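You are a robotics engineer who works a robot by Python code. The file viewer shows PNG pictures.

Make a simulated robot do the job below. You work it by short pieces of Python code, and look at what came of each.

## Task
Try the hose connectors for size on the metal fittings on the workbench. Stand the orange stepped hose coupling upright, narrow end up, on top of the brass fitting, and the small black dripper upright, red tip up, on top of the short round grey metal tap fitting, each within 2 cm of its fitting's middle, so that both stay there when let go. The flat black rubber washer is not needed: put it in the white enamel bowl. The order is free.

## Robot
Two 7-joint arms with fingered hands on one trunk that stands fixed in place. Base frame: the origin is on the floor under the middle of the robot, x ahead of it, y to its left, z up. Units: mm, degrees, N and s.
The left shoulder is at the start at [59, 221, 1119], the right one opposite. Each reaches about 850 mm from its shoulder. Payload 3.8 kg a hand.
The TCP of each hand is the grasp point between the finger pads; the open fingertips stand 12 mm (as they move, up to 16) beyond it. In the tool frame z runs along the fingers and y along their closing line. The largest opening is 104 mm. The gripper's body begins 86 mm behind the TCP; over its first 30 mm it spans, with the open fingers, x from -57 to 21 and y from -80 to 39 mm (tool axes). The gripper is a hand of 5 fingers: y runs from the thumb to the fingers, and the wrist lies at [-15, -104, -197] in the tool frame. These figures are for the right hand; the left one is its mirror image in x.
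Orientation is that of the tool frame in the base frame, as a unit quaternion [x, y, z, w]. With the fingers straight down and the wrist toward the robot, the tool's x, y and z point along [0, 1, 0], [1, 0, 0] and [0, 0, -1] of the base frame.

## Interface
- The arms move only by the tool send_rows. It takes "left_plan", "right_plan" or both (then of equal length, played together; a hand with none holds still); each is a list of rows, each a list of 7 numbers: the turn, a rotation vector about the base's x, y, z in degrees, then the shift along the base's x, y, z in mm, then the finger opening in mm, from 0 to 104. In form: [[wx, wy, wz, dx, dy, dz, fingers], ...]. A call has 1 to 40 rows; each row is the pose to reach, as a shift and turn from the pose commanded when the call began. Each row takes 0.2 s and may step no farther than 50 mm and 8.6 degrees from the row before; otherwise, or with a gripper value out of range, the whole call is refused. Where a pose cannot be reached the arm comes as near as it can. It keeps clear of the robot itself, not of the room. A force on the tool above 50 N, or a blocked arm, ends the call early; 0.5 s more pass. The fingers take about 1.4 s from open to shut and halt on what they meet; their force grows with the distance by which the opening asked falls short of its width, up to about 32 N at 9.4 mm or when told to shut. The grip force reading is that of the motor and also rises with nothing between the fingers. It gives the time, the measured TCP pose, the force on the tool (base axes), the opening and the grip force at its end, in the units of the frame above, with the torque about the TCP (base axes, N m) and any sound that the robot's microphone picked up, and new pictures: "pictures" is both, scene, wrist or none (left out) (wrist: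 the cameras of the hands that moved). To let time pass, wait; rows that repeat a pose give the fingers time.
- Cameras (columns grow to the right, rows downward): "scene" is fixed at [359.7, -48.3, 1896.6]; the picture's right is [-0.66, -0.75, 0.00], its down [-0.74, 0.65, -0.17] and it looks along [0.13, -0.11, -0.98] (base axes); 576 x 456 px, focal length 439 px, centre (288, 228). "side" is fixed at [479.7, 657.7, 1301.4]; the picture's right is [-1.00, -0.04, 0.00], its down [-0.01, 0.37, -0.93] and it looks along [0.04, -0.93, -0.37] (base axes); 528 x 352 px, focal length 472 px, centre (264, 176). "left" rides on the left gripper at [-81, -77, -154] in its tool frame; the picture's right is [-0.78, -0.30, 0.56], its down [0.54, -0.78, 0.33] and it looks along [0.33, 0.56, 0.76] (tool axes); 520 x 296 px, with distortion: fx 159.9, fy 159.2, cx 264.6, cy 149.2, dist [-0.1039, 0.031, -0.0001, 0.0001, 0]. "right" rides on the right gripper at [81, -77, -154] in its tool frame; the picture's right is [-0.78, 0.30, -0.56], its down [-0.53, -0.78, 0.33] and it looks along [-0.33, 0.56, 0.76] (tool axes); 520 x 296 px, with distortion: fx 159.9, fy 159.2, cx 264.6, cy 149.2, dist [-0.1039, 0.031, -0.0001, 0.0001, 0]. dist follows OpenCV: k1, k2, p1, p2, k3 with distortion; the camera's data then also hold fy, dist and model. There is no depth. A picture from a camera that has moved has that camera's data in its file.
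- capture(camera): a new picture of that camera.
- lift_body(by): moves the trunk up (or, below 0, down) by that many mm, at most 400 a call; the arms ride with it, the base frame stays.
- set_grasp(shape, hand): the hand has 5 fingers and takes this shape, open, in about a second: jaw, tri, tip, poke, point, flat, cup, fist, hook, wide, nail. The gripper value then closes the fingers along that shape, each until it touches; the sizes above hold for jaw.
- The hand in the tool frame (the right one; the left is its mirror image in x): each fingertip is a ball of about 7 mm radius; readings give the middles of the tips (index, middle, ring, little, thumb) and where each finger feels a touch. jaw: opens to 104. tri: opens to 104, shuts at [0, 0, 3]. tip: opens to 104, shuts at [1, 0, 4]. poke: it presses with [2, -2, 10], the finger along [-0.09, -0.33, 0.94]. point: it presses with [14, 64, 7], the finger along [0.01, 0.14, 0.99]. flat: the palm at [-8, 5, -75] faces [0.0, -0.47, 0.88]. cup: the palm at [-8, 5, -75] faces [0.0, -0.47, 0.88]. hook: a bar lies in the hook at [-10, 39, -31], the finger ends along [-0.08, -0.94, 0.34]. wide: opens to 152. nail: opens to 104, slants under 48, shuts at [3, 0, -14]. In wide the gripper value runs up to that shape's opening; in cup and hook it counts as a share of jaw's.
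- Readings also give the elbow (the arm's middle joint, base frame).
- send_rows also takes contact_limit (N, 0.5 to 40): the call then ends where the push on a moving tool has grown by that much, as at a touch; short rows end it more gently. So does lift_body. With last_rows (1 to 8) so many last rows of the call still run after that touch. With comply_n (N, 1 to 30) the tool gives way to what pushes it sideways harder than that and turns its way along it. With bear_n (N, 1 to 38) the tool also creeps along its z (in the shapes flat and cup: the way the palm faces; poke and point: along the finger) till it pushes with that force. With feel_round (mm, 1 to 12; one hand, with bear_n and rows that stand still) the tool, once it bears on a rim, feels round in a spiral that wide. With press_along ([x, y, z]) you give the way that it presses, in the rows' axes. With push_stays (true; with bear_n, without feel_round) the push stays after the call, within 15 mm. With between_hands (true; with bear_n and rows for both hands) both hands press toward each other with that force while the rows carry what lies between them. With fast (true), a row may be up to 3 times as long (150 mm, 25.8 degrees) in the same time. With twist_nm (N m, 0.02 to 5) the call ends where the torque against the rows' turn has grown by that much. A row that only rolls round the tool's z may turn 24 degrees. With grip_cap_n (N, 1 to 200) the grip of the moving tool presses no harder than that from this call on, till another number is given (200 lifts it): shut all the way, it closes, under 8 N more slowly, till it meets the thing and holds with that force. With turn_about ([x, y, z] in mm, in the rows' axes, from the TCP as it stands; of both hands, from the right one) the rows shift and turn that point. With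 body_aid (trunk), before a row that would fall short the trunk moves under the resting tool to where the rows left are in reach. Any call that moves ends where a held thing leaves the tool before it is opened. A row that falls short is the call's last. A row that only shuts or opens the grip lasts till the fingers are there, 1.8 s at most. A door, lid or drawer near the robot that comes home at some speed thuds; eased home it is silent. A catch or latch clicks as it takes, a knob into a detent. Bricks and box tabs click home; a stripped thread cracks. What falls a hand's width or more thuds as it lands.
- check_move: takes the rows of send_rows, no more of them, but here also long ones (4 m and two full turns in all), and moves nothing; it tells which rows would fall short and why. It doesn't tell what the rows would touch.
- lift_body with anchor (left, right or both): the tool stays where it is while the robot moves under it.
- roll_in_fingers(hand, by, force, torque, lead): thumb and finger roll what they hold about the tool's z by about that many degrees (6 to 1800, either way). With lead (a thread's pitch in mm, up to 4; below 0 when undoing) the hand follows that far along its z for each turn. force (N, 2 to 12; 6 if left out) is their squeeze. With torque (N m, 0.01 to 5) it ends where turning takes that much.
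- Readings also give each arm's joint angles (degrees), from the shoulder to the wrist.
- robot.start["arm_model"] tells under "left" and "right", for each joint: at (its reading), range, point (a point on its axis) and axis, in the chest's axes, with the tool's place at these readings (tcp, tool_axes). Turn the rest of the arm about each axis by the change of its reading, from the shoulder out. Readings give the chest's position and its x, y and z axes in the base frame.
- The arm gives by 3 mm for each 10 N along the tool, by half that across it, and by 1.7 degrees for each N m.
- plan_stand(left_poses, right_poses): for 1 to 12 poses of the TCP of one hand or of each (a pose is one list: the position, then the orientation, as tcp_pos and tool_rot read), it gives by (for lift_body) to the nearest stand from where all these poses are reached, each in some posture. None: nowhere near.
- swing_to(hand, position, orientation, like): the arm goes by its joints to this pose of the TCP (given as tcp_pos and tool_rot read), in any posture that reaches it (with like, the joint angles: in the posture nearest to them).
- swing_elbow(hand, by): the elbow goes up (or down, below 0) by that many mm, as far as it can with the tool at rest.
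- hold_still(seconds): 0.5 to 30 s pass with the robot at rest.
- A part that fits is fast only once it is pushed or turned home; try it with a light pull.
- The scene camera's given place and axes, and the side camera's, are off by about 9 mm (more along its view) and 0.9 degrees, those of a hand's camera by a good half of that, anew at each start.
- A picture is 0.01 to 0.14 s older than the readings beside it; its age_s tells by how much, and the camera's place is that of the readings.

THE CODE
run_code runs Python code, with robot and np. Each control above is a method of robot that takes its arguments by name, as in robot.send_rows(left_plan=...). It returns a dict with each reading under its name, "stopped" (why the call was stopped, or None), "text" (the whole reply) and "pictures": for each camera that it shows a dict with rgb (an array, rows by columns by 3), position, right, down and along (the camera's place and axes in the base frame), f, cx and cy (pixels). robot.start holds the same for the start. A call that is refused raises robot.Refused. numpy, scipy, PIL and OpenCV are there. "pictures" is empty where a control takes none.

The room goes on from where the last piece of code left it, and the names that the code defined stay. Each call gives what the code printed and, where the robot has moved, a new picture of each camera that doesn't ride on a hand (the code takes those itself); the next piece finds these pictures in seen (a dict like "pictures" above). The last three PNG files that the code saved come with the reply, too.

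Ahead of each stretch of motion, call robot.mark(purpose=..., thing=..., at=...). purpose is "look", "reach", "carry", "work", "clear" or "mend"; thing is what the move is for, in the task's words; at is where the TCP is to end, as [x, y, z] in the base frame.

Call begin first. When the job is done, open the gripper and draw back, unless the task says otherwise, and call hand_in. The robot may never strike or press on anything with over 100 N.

Request:
begin()

```text
The code runs in /workdir/runs/start0.
t: 0.0
left_tcp_pos: [455.3, -25.9, 1125.7]
left_tool_rot: [0.707, 0.707, 0.0, 0.0]
left_force: [-0.1, -0.2, 0.4]
left_moment: [0.03, 0.02, 0.0]
left_gripper_width: 103.7
left_grasp_force: 0.1
left_shape: jaw
left_fingertips: [[-5.7, 58.2, 2.8], [11.3, 59.0, 4.2], [28.4, 60.3, -0.3], [43.3, 56.3, -19.1], [0.3, -59.4, 2.0]]
left_joint angles: [105.0, 15.6, -59.9, 105.1, 63.0, -115.2, 75.1]
left_elbow: [346.3, 273.8, 1161.5]
right_tcp_pos: [367.0, -469.8, 1186.5]
right_tool_rot: [0.708, 0.706, 0.0, -0.001]
right_force: [0.7, -0.3, 0.0]
right_moment: [-0.01, 0.01, 0.01]
right_gripper_width: 103.6
right_grasp_force: 0.1
right_shape: jaw
right_fingertips: [[6.2, 58.1, 3.6], [-10.9, 59.9, 3.6], [-28.1, 58.7, -0.1], [-42.6, 56.8, -19.2], [0.3, -59.1, 2.2]]
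right_joint angles: [26.1, 82.9, 40.5, 104.8, 88.3, -110.5, 10.8]
right_elbow: [87.0, -511.2, 1112.3]
trunk travel left (down, up): [-200.0, 256.0]
chest position: [21.2, 0.2, 1125.5]
chest axes: [[0.9851, -0.0002, -0.1721], [0.0002, 1.0, 0.0001], [0.1721, -0.0002, 0.9851]]
at 0 s; pictures: scene, side
```

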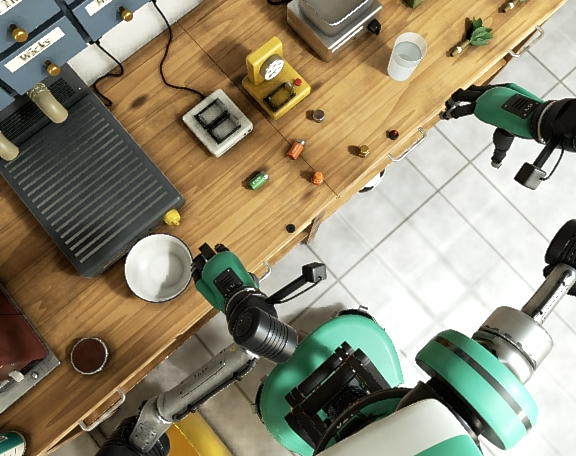

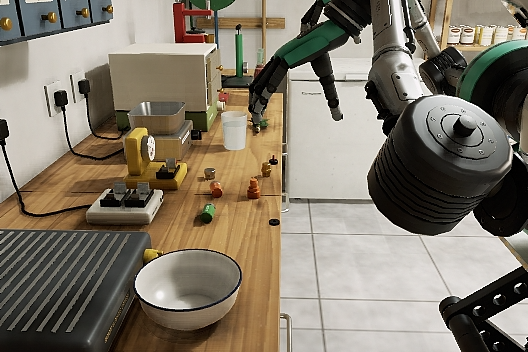

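```python
from PIL import Image
import cv2
print(robot.start.keys())
P=robot.start['pictures']
for k,v in P.items(): print(k,{a:(b if a!='rgb' else b.shape) for a,b in v.items()})
def crop(p,box,s,name):
    im=Image.fromarray(p['rgb']).crop(box); im=im.resize((im.width*s,im.height*s),Image.BICUBIC); im.save(name)
crop(P['scene'],(230,90,420,250),6,'a.png')
crop(P['side'],(170,130,310,250),8,'b.png')
print(robot.start['arm_model'])
```

```text
dict_keys(['stopped', 'text', 't', 'left_tcp_pos', 'left_tool_rot', 'left_force', 'left_moment', 'left_gripper_width', 'left_grasp_force', 'left_shape', 'left_fingertips', 'left_joint angles', 'left_elbow', 'right_tcp_pos', 'right_tool_rot', 'right_force', 'right_moment', 'right_gripper_width', 'right_grasp_force', 'right_shape', 'right_fingertips', 'right_joint angles', 'right_elbow', 'trunk travel left (down, up)', 'chest position', 'chest axes', 'pictures', 'arm_model'])
scene {'position': array([ 359.7,  -48.3, 1896.6]), 'right': array([-0.6598, -0.7514,  0.    ]), 'down': array([-0.74  ,  0.6497, -0.1742]), 'along': array([ 0.1309, -0.1149, -0.9847]), 'f': 439.0, 'cx': 288.0, 'cy': 228.0, 'age_s': 0.054, 'rgb': (456, 576, 3)}
right {'position': array([ 291.1, -388.5, 1341.4]), 'right': array([ 0.2963, -0.7757,  0.5573]), 'down': array([-0.7763, -0.5355, -0.3326]), 'along': array([ 0.5564, -0.3341, -0.7608]), 'f': 159.9, 'cx': 264.6, 'cy': 149.2, 'fy': 159.2, 'dist': array([-1.039e-01,  3.100e-02, -1.000e-04,  1.000e-04,  0.000e+00]), 'model': 'radial', 'age_s': 0.047, 'rgb': (296, 520, 3)}
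left {'position': array([ 379. , -105.3, 1280.2]), 'right': array([-0.2968, -0.7758, -0.5569]), 'down': array([-0.7772,  0.535 , -0.3312]), 'along': array([ 0.5549,  0.3345, -0.7618]), 'f': 159.9, 'cx': 264.6, 'cy': 149.2, 'fy': 159.2, 'dist': array([-1.039e-01,  3.100e-02, -1.000e-04,  1.000e-04,  0.000e+00]), 'model': 'radial', 'age_s': 0.023, 'rgb': (296, 520, 3)}
side {'position': array([ 479.7,  657.7, 1301.4]), 'right': array([-0.9993, -0.0386,  0.    ]), 'down': array([-0.0145,  0.3746, -0.9271]), 'along': array([ 0.0358, -0.9264, -0.3749]), 'f': 472.2, 'cx': 264.0, 'cy': 176.0, 'age_s': 0.082, 'rgb': (352, 528, 3)}
{'left': {'at': [105.05, 15.59, -59.9, 105.12, 62.98, -115.17, 75.09], 'range': [[-66.0, 170.0], [-23.0, 147.0], [-147.0, 147.0], [2.0, 144.0], [-164.0, 164.0], [-115.0, 115.0], [-172.0, 172.0]], 'point': [[39.7, 152.2, 0.2], [39.7, 221.2, 0.2], [121.2, 244.8, 22.1], [314.1, 275.0, 89.4], [325.5, 184.5, 149.1], [291.7, -10.5, 251.8], [331.8, -10.5, 214.2]], 'axis': [[0.0, -1.0, 0.0001], [-0.2598, 0.0001, 0.9657], [-0.9302, -0.2687, -0.2502], [0.3549, -0.4832, -0.8004], [0.1517, 0.8745, -0.4607], [-0.6607, -0.257, -0.7053], [-0.7299, 0.0004, 0.6835]], 'slides': [False, False, False, False, False, False, False], 'tcp': [428.4, -25.6, 75.4], 'tool_axes': [[0.0004, 1.0, -0.0001], [0.9852, -0.0004, 0.1716], [0.1716, -0.0001, -0.9852]]}, 'right': {'at': [26.11, 82.87, 40.46, 104.8, 88.31, -110.54, 10.82], 'range': [[-66.0, 170.0], [-23.0, 147.0], [-147.0, 147.0], [2.0, 144.0], [-164.0, 164.0], [-115.0, 115.0], [-172.0, 172.0]], 'point': [[39.7, -151.9, 0.2], [39.7, -221.0, 0.2], [44.5, -307.9, -9.5], [67.5, -513.1, -5.2], [111.1, -523.6, 94.1], [194.2, -484.4, 297.4], [234.3, -484.5, 259.8]], 'axis': [[0.0, -1.0, 0.0001], [-0.8978, 0.0, -0.4404], [0.0546, -0.9923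, -0.1113], [-0.9151, -0.0943, 0.3921], [0.3724, 0.1758, 0.9113], [0.1279, -0.9823, 0.1372], [0.7301, -0.0004, -0.6834]], 'slides': [False, False, False, False, False, False, False], 'tcp': [331.0, -469.5, 121.0], 'tool_axes': [[0.0003, 1.0, -0.0002], [0.9851, -0.0003, 0.1718], [0.1718, -0.0002, -0.9851]]}}
at 0 s; pictures: a.png, b.png
```

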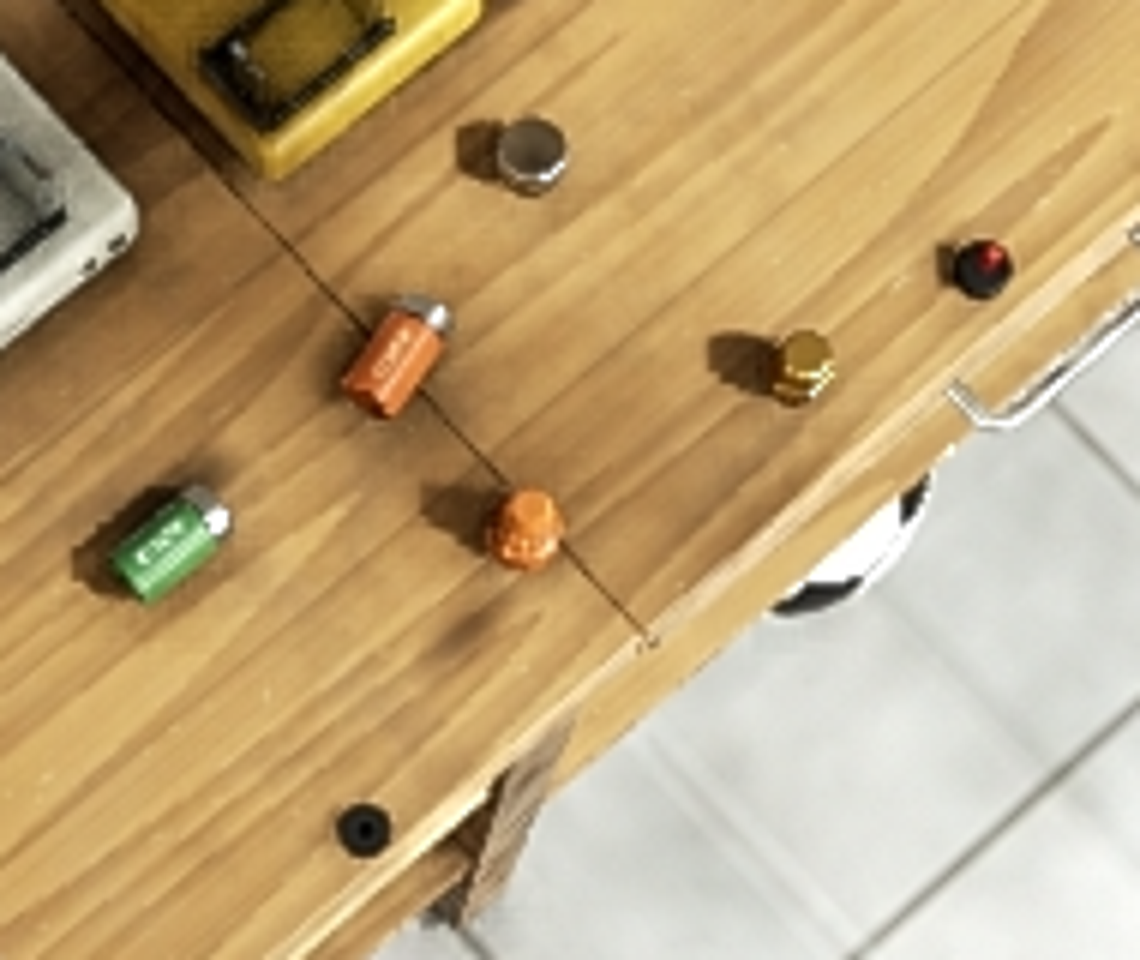

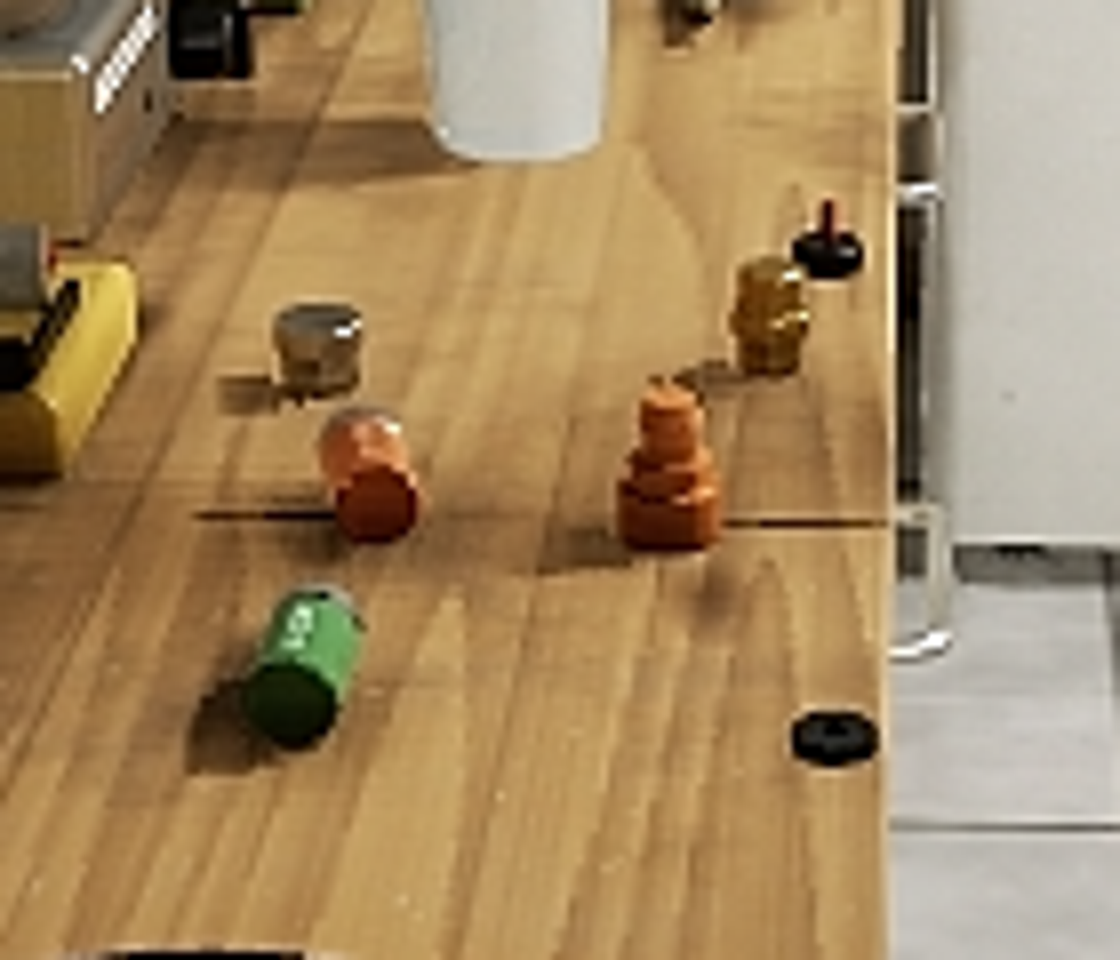

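```python
def ray(p,u,v):
    if 'dist' in p:
        K=np.array([[p['f'],0,p['cx']],[0,p['fy'],p['cy']],[0,0,1]])
        x,y=cv2.undistortPointsIter(np.array([[[u,v]]],float),K,np.array(p['dist']),None,None,(3,100,1e-9))[0,0]
    else:
        x=(u-p['cx'])/p['f'];y=(v-p['cy'])/p['f']
    d=p['along']+x*p['right']+y*p['down']
    return np.array(p['position'],float),d/np.linalg.norm(d)
def tri(rs):
    A=np.zeros((3,3));b=np.zeros(3)
    for o,d in rs:
        M=np.eye(3)-np.outer(d,d);A+=M;b+=M@o
    X=np.linalg.solve(A,b)
    return X,[np.linalg.norm(np.cross(X-o,d)) for o,d in rs]
def onz(r,z):
    o,d=r;return o+d*(z-o[2])/d[2]
def proj(p,X):
    d=np.array(X,float)-p['position'];c=np.array([d@p['right'],d@p['down'],d@p['along']])
    x,y=c[0]/c[2],c[1]/c[2]
    if 'dist' in p:
        k1,k2,p1,p2,k3=p['dist'];r2=x*x+y*y;k=1+k1*r2+k2*r2*r2
        x,y=x*k+2*p1*x*y+p2*(r2+2*x*x),y*k+p1*(r2+2*y*y)+2*p2*x*y
        return np.array([p['cx']+p['f']*x,p['cy']+p['fy']*y])
    return np.array([p['cx']+p['f']*x,p['cy']+p['f']*y])
A=lambda x,y:(230+x/6-.5,90+y/6-.5)
B=lambda x,y:(170+x/8-.5,130+y/8-.5)
pts={'washer':((364,829),(835,732)),'coupTop':((534,509),(671,396)),'brassTop':((807,352),(771,270)),'greyTop':((534,146),(318,320)),'dripTip':((993,252),(828,202)),'dripBody':((983,268),(828,250)),'seam':((652,640),(890,523))}
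for k,(a,b) in pts.items():
    print(k,tri([ray(P['scene'],*A(*a)),ray(P['side'],*B(*b))]))
crop(P['left'],(0,0,520,296),3,'a.png');crop(P['right'],(0,0,520,296),3,'b.png')
crop(P['scene'],(0,0,576,456),2,'c.png')
```

```text
washer (array([ 492.82056795, -172.43211686,  870.12971794]), [np.float64(0.5375458587199808), np.float64(0.5375458587201195)])
coupTop (array([ 540.22127577, -301.89213111,  905.5844837 ]), [np.float64(0.03152356019217777), np.float64(0.031523560192375226)])
brassTop (array([ 517.84504195, -429.74106966,  895.34842096]), [np.float64(0.7461361049632242), np.float64(0.7461361049631604)])
greyTop (array([ 656.55506261, -410.21142039,  884.73240649]), [np.float64(1.976709979292007), np.float64(1.9767099792919915)])
dripTip (array([ 501.41853593, -519.01861259,  886.0857344 ]), [np.float64(0.02149184082117396), np.float64(0.021491840821198267)])
dripBody (array([ 501.37671244, -518.93814868,  869.26544223]), [np.float64(0.10310236538493482), np.float64(0.10310236538504025)])
seam (array([ 477.59912729, -311.90364171,  863.51872826]), [np.float64(1.8776737313689407), np.float64(1.877673731368969)])
at 0 s; pictures: a.png, b.png, c.png
```

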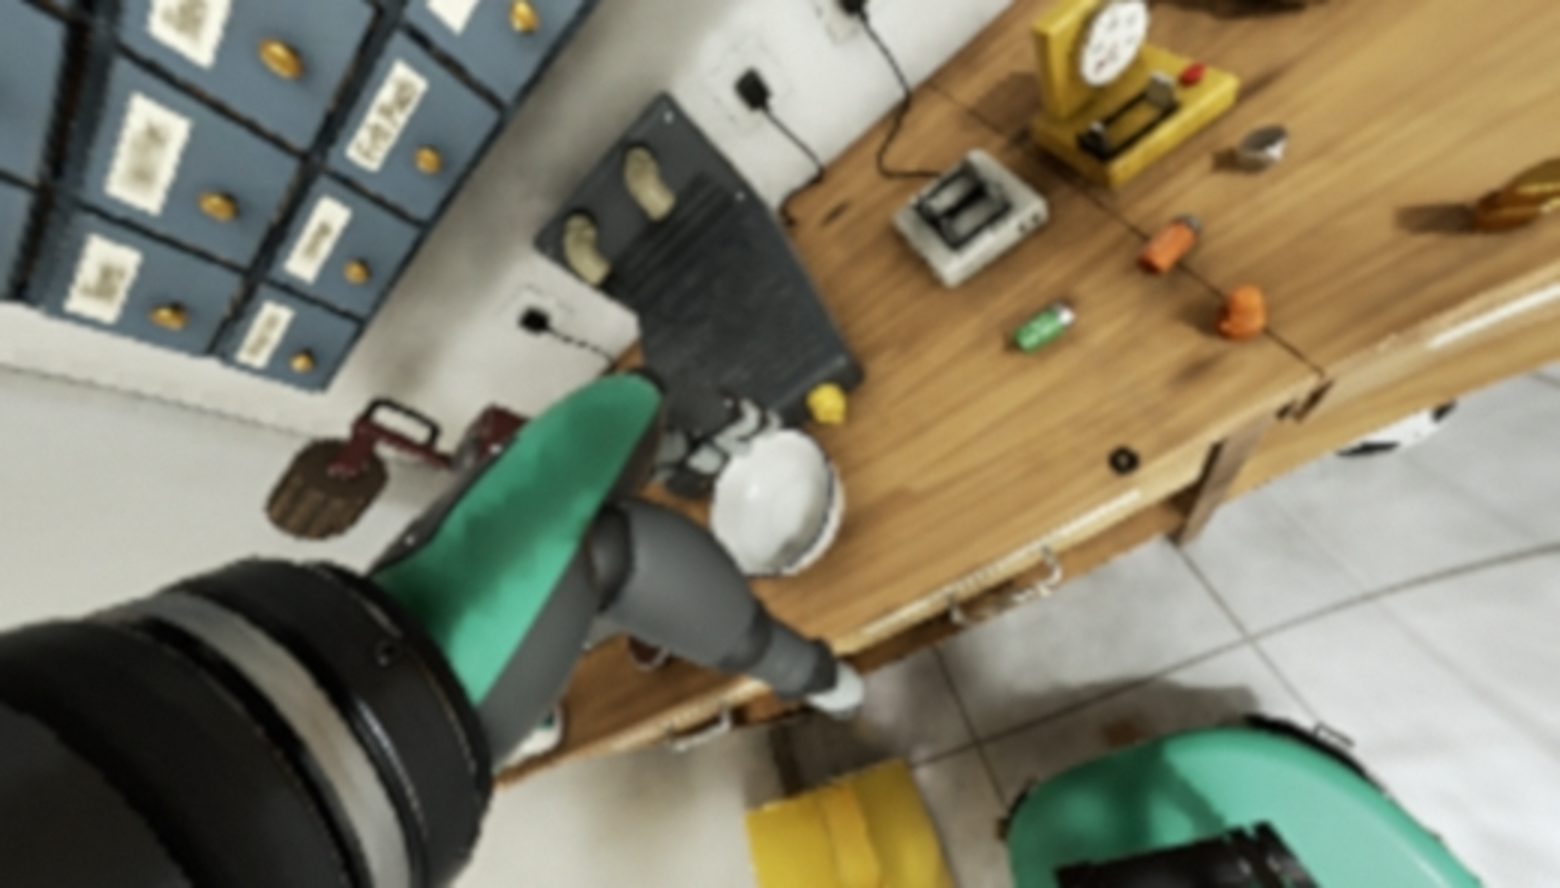

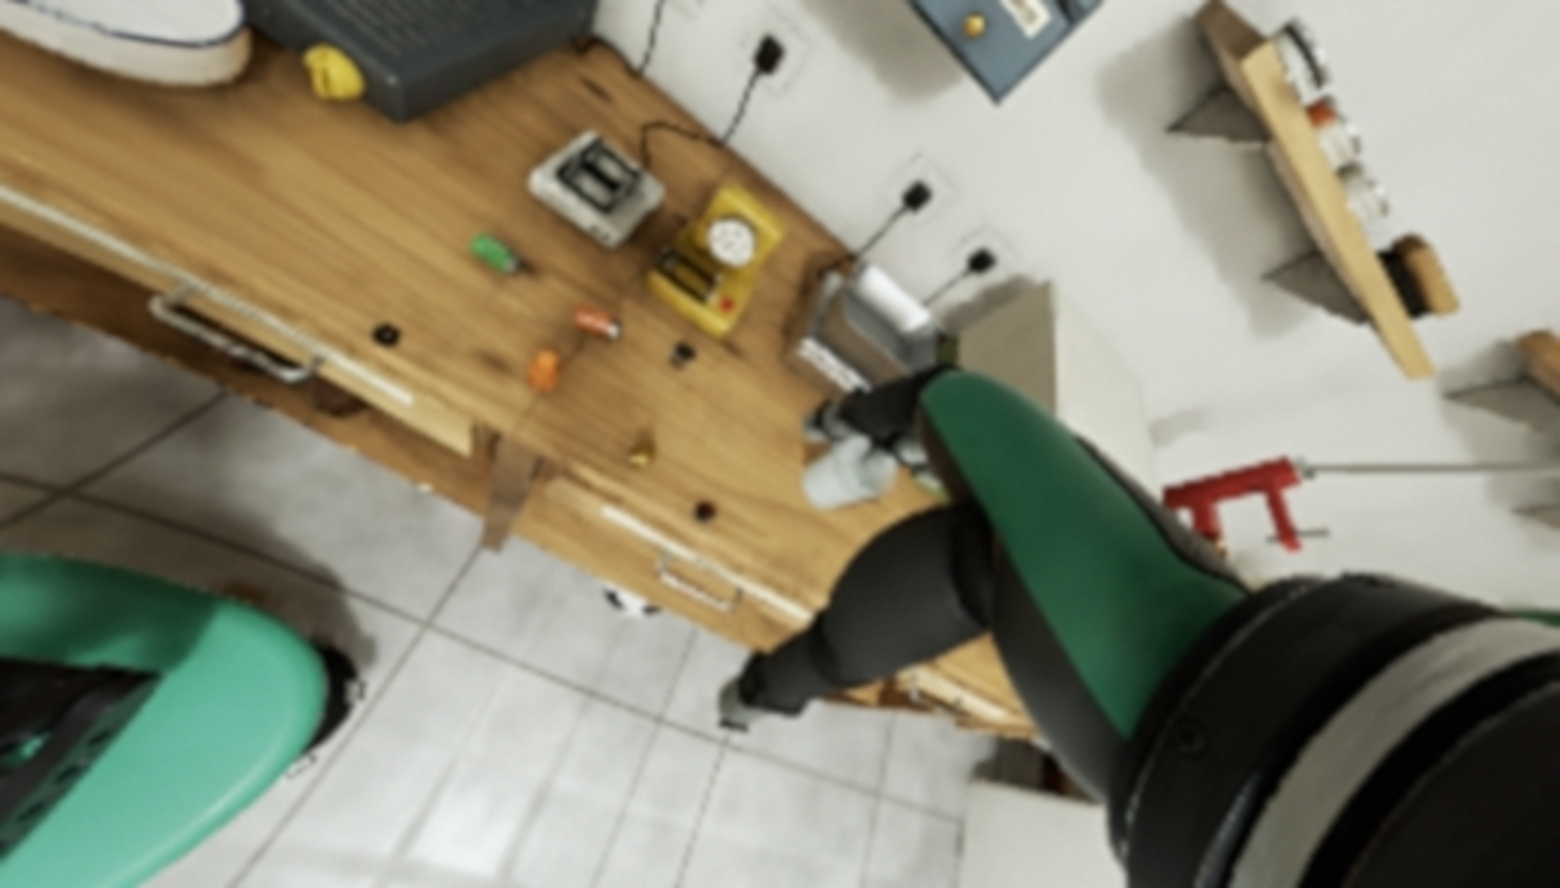

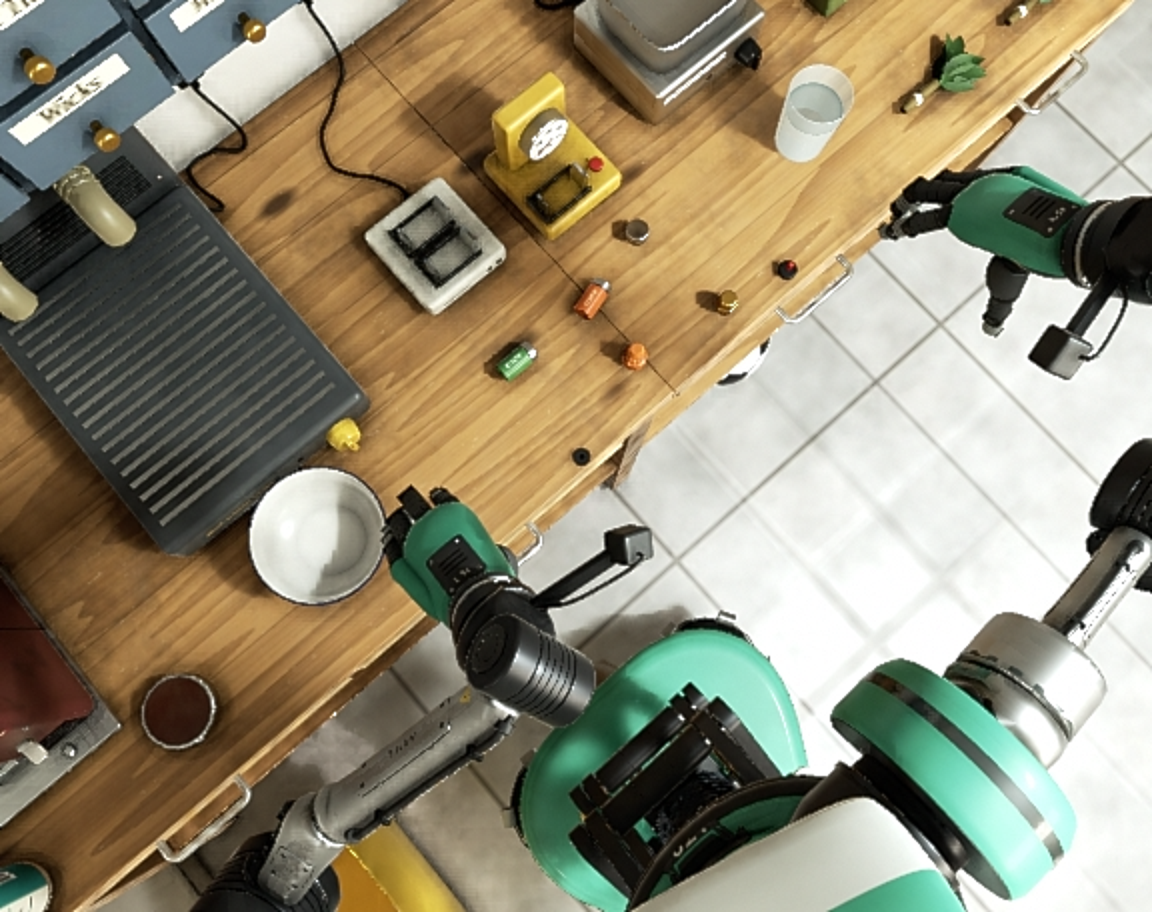

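```python
def cap(c,n=6):
    ims=[]
    for i in range(n):
        r=robot.capture(camera=c)
        p=r['pictures'][c] if 'pictures' in r else r
        ims.append(p['rgb'].astype(float))
    q=dict(p);q['rgb']=np.clip(np.mean(ims,0)+.5,0,255).astype(np.uint8);q['sd']=np.std(ims,0).mean()
    return q
C0={c:cap(c) for c in ['scene','side','left','right']}
print({c:C0[c]['sd'] for c in C0})
from PIL import ImageDraw
def tiles(items,name,h=14,s=12,cols=4):
    # items: (pic,(u,v),label,marks)
    W=2*h*s
    rows=(len(items)+cols-1)//cols
    out=Image.new('RGB',(W*cols,W*rows))
    for i,it in enumerate(items):
        p,(u,v),lab=it[:3]
        u0=int(round(u))-h;v0=int(round(v))-h
        im=Image.fromarray(p['rgb']).crop((u0,v0,u0+2*h,v0+2*h)).resize((W,W),Image.BICUBIC)
        d=ImageDraw.Draw(im);d.text((2,2),f'{lab} o=({u0},{v0})',fill=(0,0,255))
        for m in (it[3] if len(it)>3 else []):
            x=(m[0]-u0+.5)*s;y=(m[1]-v0+.5)*s
            d.ellipse((x-1.5,y-1.5,x+1.5,y+1.5),fill=(0,255,255))
        out.paste(im,((i%cols)*W,(i//cols)*W))
    out.save(name)
X0={'washer':[492.8,-172.4,868],'coup':[540,-302,885],'brass':[518,-430,880],'grey':[656.5,-410,875],'drip':[501.4,-519,872]}
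its=[]
for k in ['washer','coup','brass']:
    for c in C0: its.append((C0[c],proj(C0[c],X0[k]),k+' '+c,[proj(C0[c],X0[k])]))
tiles(its,'a.png',h=16,s=11)
its=[]
for k in ['grey','drip']:
    for c in C0: its.append((C0[c],proj(C0[c],X0[k]),k+' '+c,[proj(C0[c],X0[k])]))
tiles(its,'b.png',h=16,s=11)
```

```text
{'scene': np.float64(0.7058947625034654), 'side': np.float64(0.6480091102723994), 'left': np.float64(7.915611741443048), 'right': np.float64(7.35665137554141)}
at 0 s; pictures: a.png, b.png
```

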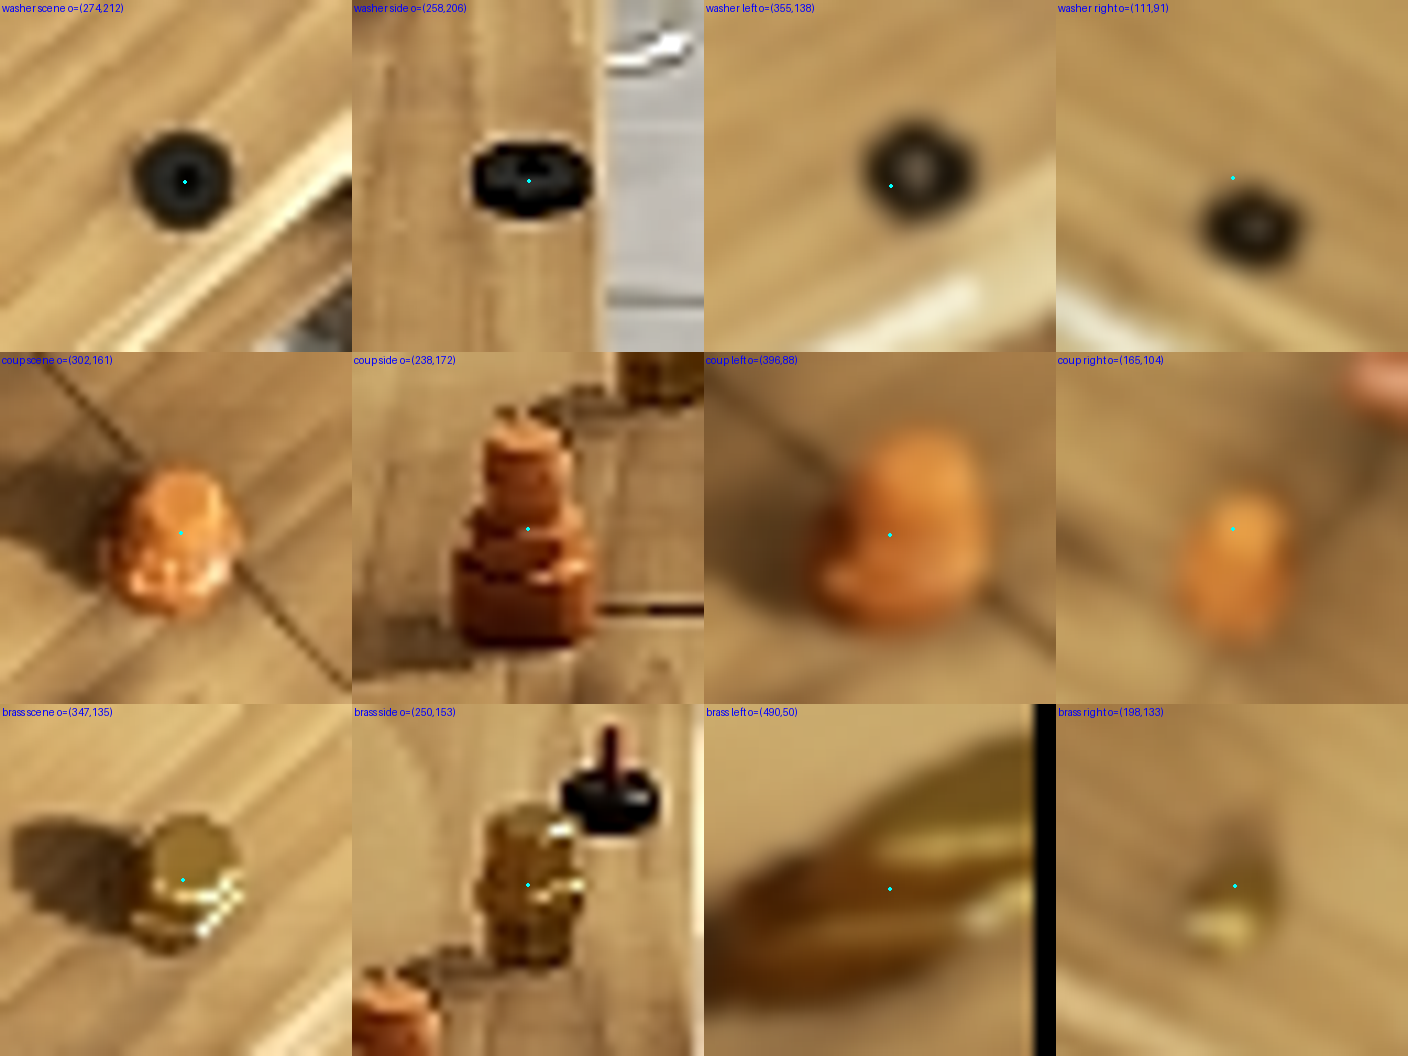

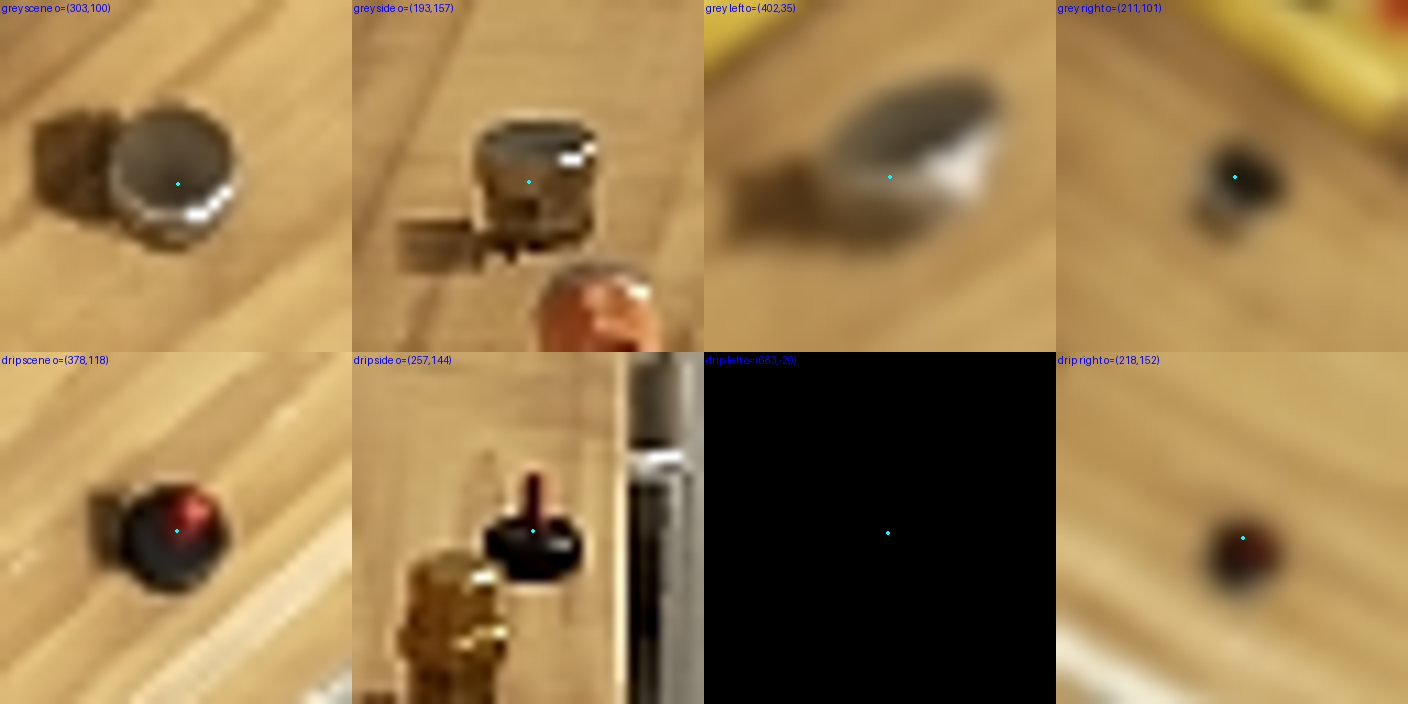

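```python
from scipy.spatial.transform import Rotation as Rot
S=robot.start
def Rt(r,h): return Rot.from_quat(r[h+'_tool_rot']).as_matrix(),np.array(r[h+'_tcp_pos'],float)
def tipsW(r,h):
    R,t=Rt(r,h);return np.array(r[h+'_fingertips'])@R.T+t
X1={'green':tri([ray(P['scene'],*A(172,545)),ray(P['side'],*B(305,665))])[0],
    'obat':tri([ray(P['scene'],*A(397,355)),ray(P['side'],*B(370,474))])[0],
    'red':tri([ray(P['scene'],297.7,81.5),ray(P['side'],177,162)])[0],
    'yknob':tri([ray(P['scene'],171.5,217),ray(P['side'],151,256)])[0]}
print(X1)
its=[]
for k in X1:
    for c in C0: its.append((C0[c],proj(C0[c],X1[k]),k+' '+c,[proj(C0[c],X1[k])]))
tiles(its,'a.png',h=16,s=11)
its=[]
for h in ['left','right']:
    T=tipsW(S,h)
    for c in ['scene','side',h]:
        its.append((C0[c],proj(C0[c],T[4]),h+' thumb '+c,[proj(C0[c],t) for t in T]))
        its.append((C0[c],proj(C0[c],T[1]),h+' fing '+c,[proj(C0[c],t) for t in T]))
tiles(its,'b.png',h=22,s=8)
```

```text
{'green': array([ 627.8638958 , -190.1074934 ,  877.53505119]), 'obat': array([ 627.91604888, -310.64639754,  877.45187934]), 'red': array([ 742.58972662, -422.71304877,  900.11377038]), 'yknob': array([685.46450085,  20.41439557, 904.90300977])}
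at 0 s; pictures: a.png, b.png
```

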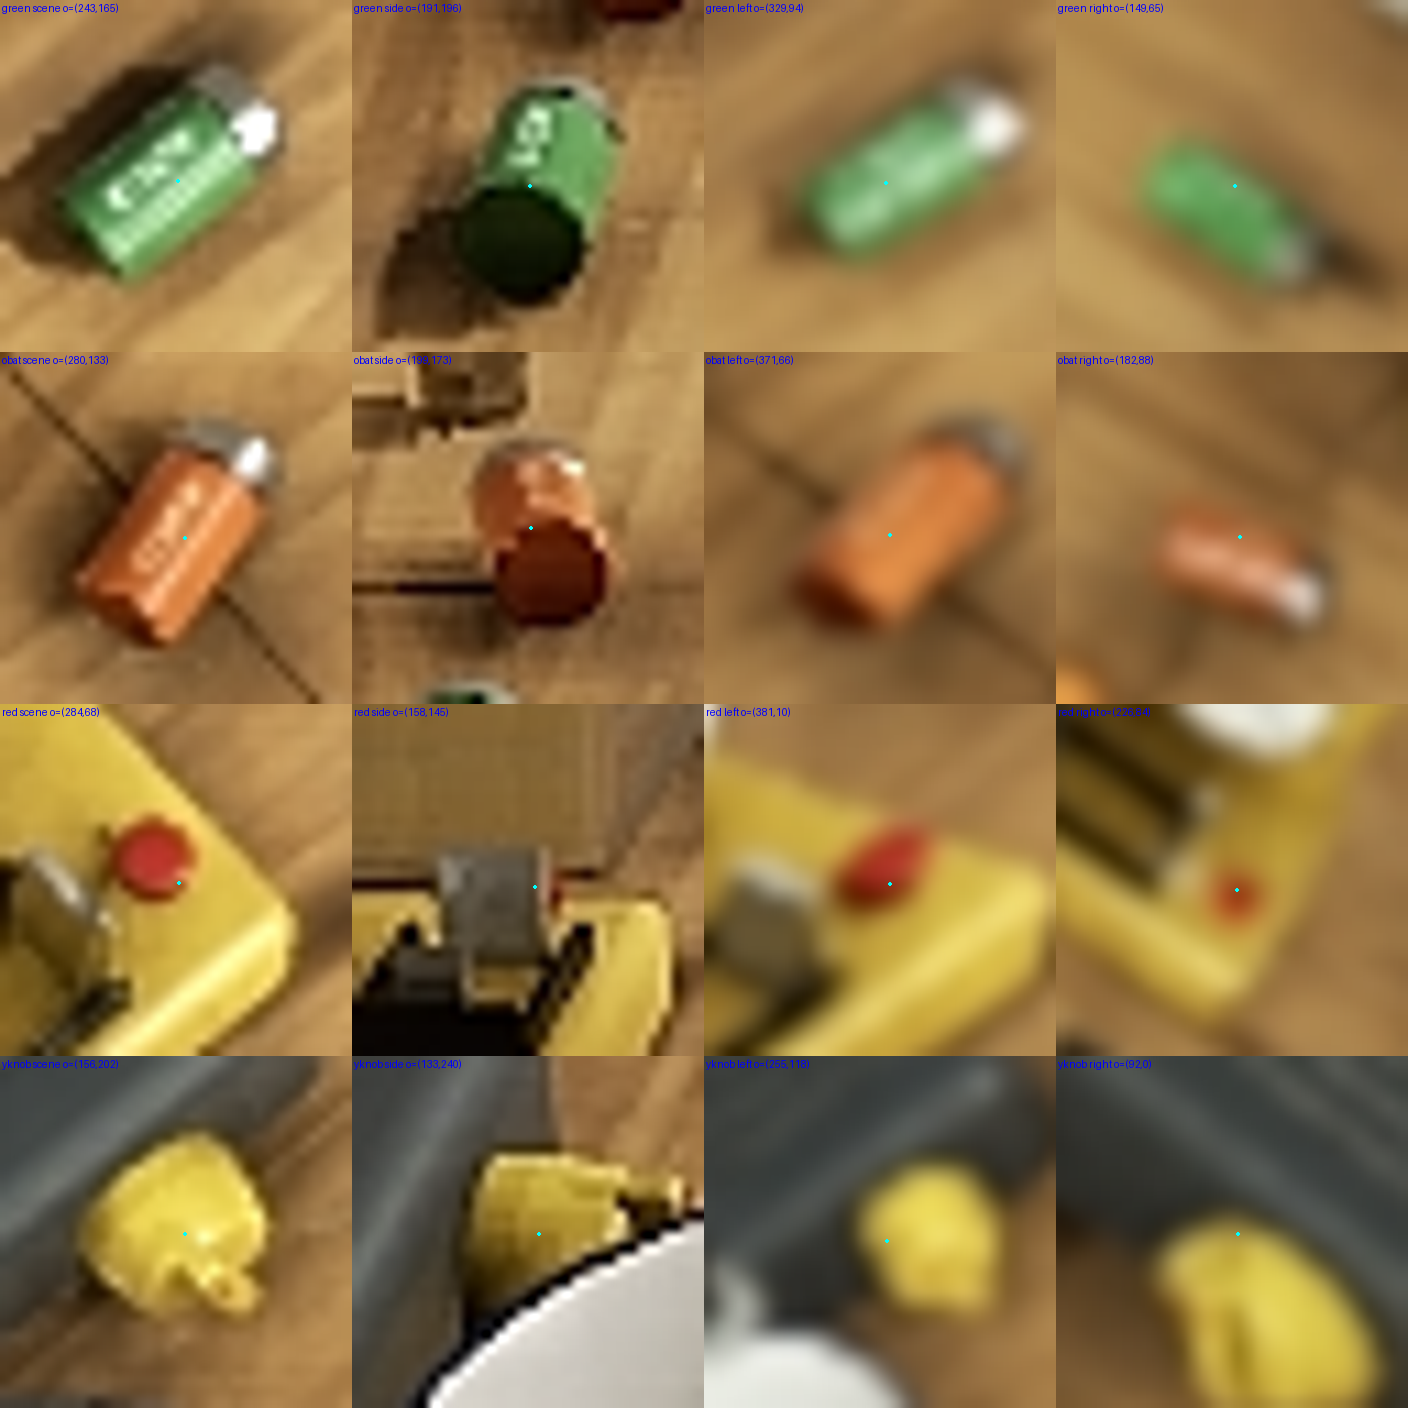

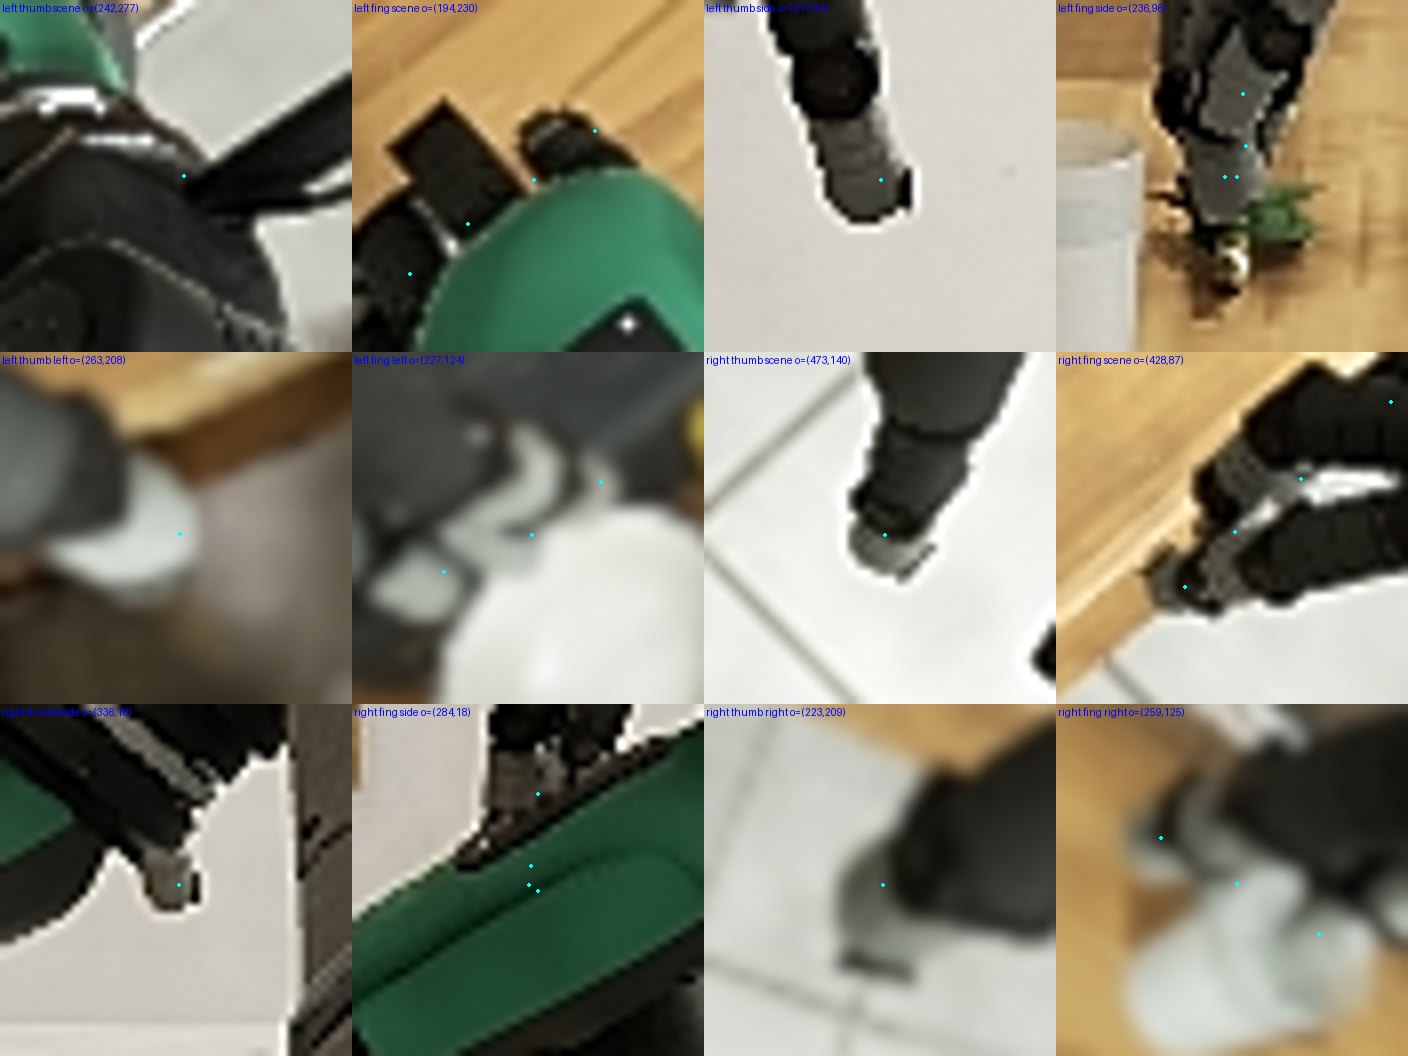

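```python
from scipy.optimize import least_squares
def T(o,x,y,s=11): return np.array([o[0]+x/s-.5,o[1]+y/s-.5])
OBS=[] # (pic,camname,point,uv,sigma)
def add(p,c,k,uv,sg=.5): OBS.append((p,c,k,np.array(uv,float),sg))
D={'washer':dict(scene=((274,212),184,180),side=((258,206),179,179),left=((355,138),214,171),right=((111,91),197,227)),
'green':dict(scene=((243,165),170,172),side=((191,196),193,187),left=((329,94),208,173),right=((149,65),176,217)),
'obat':dict(scene=((280,133),175,181),side=((199,173),190,183),left=((371,66),204,170),right=((182,88),184,215)),
'red':dict(scene=((284,68),154,155),left=((381,10),183,164),right=((226,84),181,193)),
'coupTop':dict(scene=((302,161),184,145),side=((238,172),175,84),left=((396,88),224,118),right=((165,104),194,170)),
'brassTop':dict(scene=((347,135),192,151),side=((250,153),176,116)),
'greyTop':dict(scene=((303,100),176,157),side=((193,157),185,140),left=((402,35),211,125),right=((211,101),191,180)),
'drip':dict(scene=((378,118),174,187),side=((257,144),181,196),right=((218,152),187,203)),
'dripTip':dict(scene=((378,118),194,155),side=((257,144),182,124))}
for k,d in D.items():
    for c,(o,x,y) in d.items(): add(C0[c],c,k,T(o,x,y),.35 if k in('washer','drip') else .6)
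FIX={'lth':tipsW(S,'left')[4],'rth':tipsW(S,'right')[4]}
for c,k,dd,sg in [('side','lth',(-17,6),.7),('side','rth',(-9,2),.7),('scene','rth',(-3,7),.8),('right','rth',(5,20),1.2),('left','lth',(-40,0),1.5)]:
    add(C0[c],c,k,proj(C0[c],FIX[k])+np.array(dd)/8,sg)
CAMS=['scene','side','left','right']
def corr(p,e):
    M=np.array([p['right'],p['down'],p['along']]).T
    U,_,V=np.linalg.svd(M);M=U@V
    M2=M@Rot.from_rotvec(np.radians(e[3:])).as_matrix()
    q=dict(p);q['position']=p['position']+M@e[:3];q['right'],q['down'],q['along']=M2.T
    return q
EXTRA=[]
def bundle(verbose=True):
    global E,XP
    keys=sorted({o[2] for o in OBS if o[2] not in FIX})
    x0=np.concatenate([np.zeros(24)]+[tri([ray(o[0],*o[3]) for o in OBS if o[2]==k])[0] for k in keys])
    def un(x): return {c:x[6*i:6*i+6] for i,c in enumerate(CAMS)},{**FIX,**{k:x[24+3*i:27+3*i] for i,k in enumerate(keys)}}
    def f(x):
        e,X=un(x);r=[]
        for p,c,k,uv,sg in OBS: r+=list((proj(corr(p,e[c]),X[k])-uv)/sg)
        for c in CAMS: r+=list(e[c]/(np.array([5,5,8,.55,.55,.55]) if c in('scene','side') else np.array([3,3,4,.33,.33,.33])))
        for g in EXTRA: r+=list(np.atleast_1d(g(X)))
        return np.array(r)
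    s=least_squares(f,x0,loss='soft_l1',f_scale=2);E,XP=un(s.x)
    sd=np.sqrt(np.diag(np.linalg.inv(s.jac.T@s.jac)))
    if verbose:
        for c in CAMS: print(c,E[c].round(2))
        for i,k in enumerate(keys): print(k,XP[k].round(1),sd[24+3*i:27+3*i].round(1))
        print([(o[1],o[2],(proj(corr(o[0],E[o[1]]),XP[o[2]])-o[3]).round(1).tolist()) for o in OBS if np.abs(proj(corr(o[0],E[o[1]]),XP[o[2]])-o[3]).max()>1.5*o[4]])
EXTRA.append(lambda X:[(X['green'][2]-X['obat'][2])/1.0,(X['green'][2]-13-(X['washer'][2]-2.3))/1.5,(X['drip'][2]-4.5-(X['washer'][2]-2.3))/1.5])
bundle()
cs=corr(C0['scene'],E['scene']);cd=corr(C0['side'],E['side'])
print('bowl',tri([ray(cs,158.5,267.5),ray(cd,188,279)]))
crop(C0['scene'],(110,220,210,320),8,'a.png');crop(C0['side'],(120,235,260,340),8,'b.png')
```

```text
scene [ 3.24 -0.29 14.47  0.13  0.27 -0.28]
side [ 2.83 -1.35 -4.29 -0.06 -0.07  0.13]
left [ 3.53  0.05  0.16 -0.2   0.05 -0.08]
right [-0.09 -2.01  0.76 -0.17  0.15  0.4 ]
brassTop [ 516.5 -434.6  894.2] [1.9 2.6 3.3]
coupTop [ 538.6 -308.1  902.5] [1.7 1.9 2.8]
drip [ 500.  -523.6  866.2] [1.7 2.3 3. ]
dripTip [ 499.7 -523.6  884.6] [1.9 3.  3.6]
green [ 625.4 -197.2  874.3] [2.2 2.  2.9]
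greyTop [ 654.6 -414.5  883.8] [2.4 2.4 3.4]
obat [ 626.  -316.7  874.2] [2.2 2.1 3. ]
red [ 745.7 -426.7  897.8] [3.4 2.6 4.2]
washer [ 491.  -181.3  863.6] [1.5 1.7 2.7]
[]
bowl (array([606.65120895, 101.96635953, 918.7413712 ]), [np.float64(0.31945063216405895), np.float64(0.31945063216394115)])
at 0 s; pictures: a.png, b.png
```

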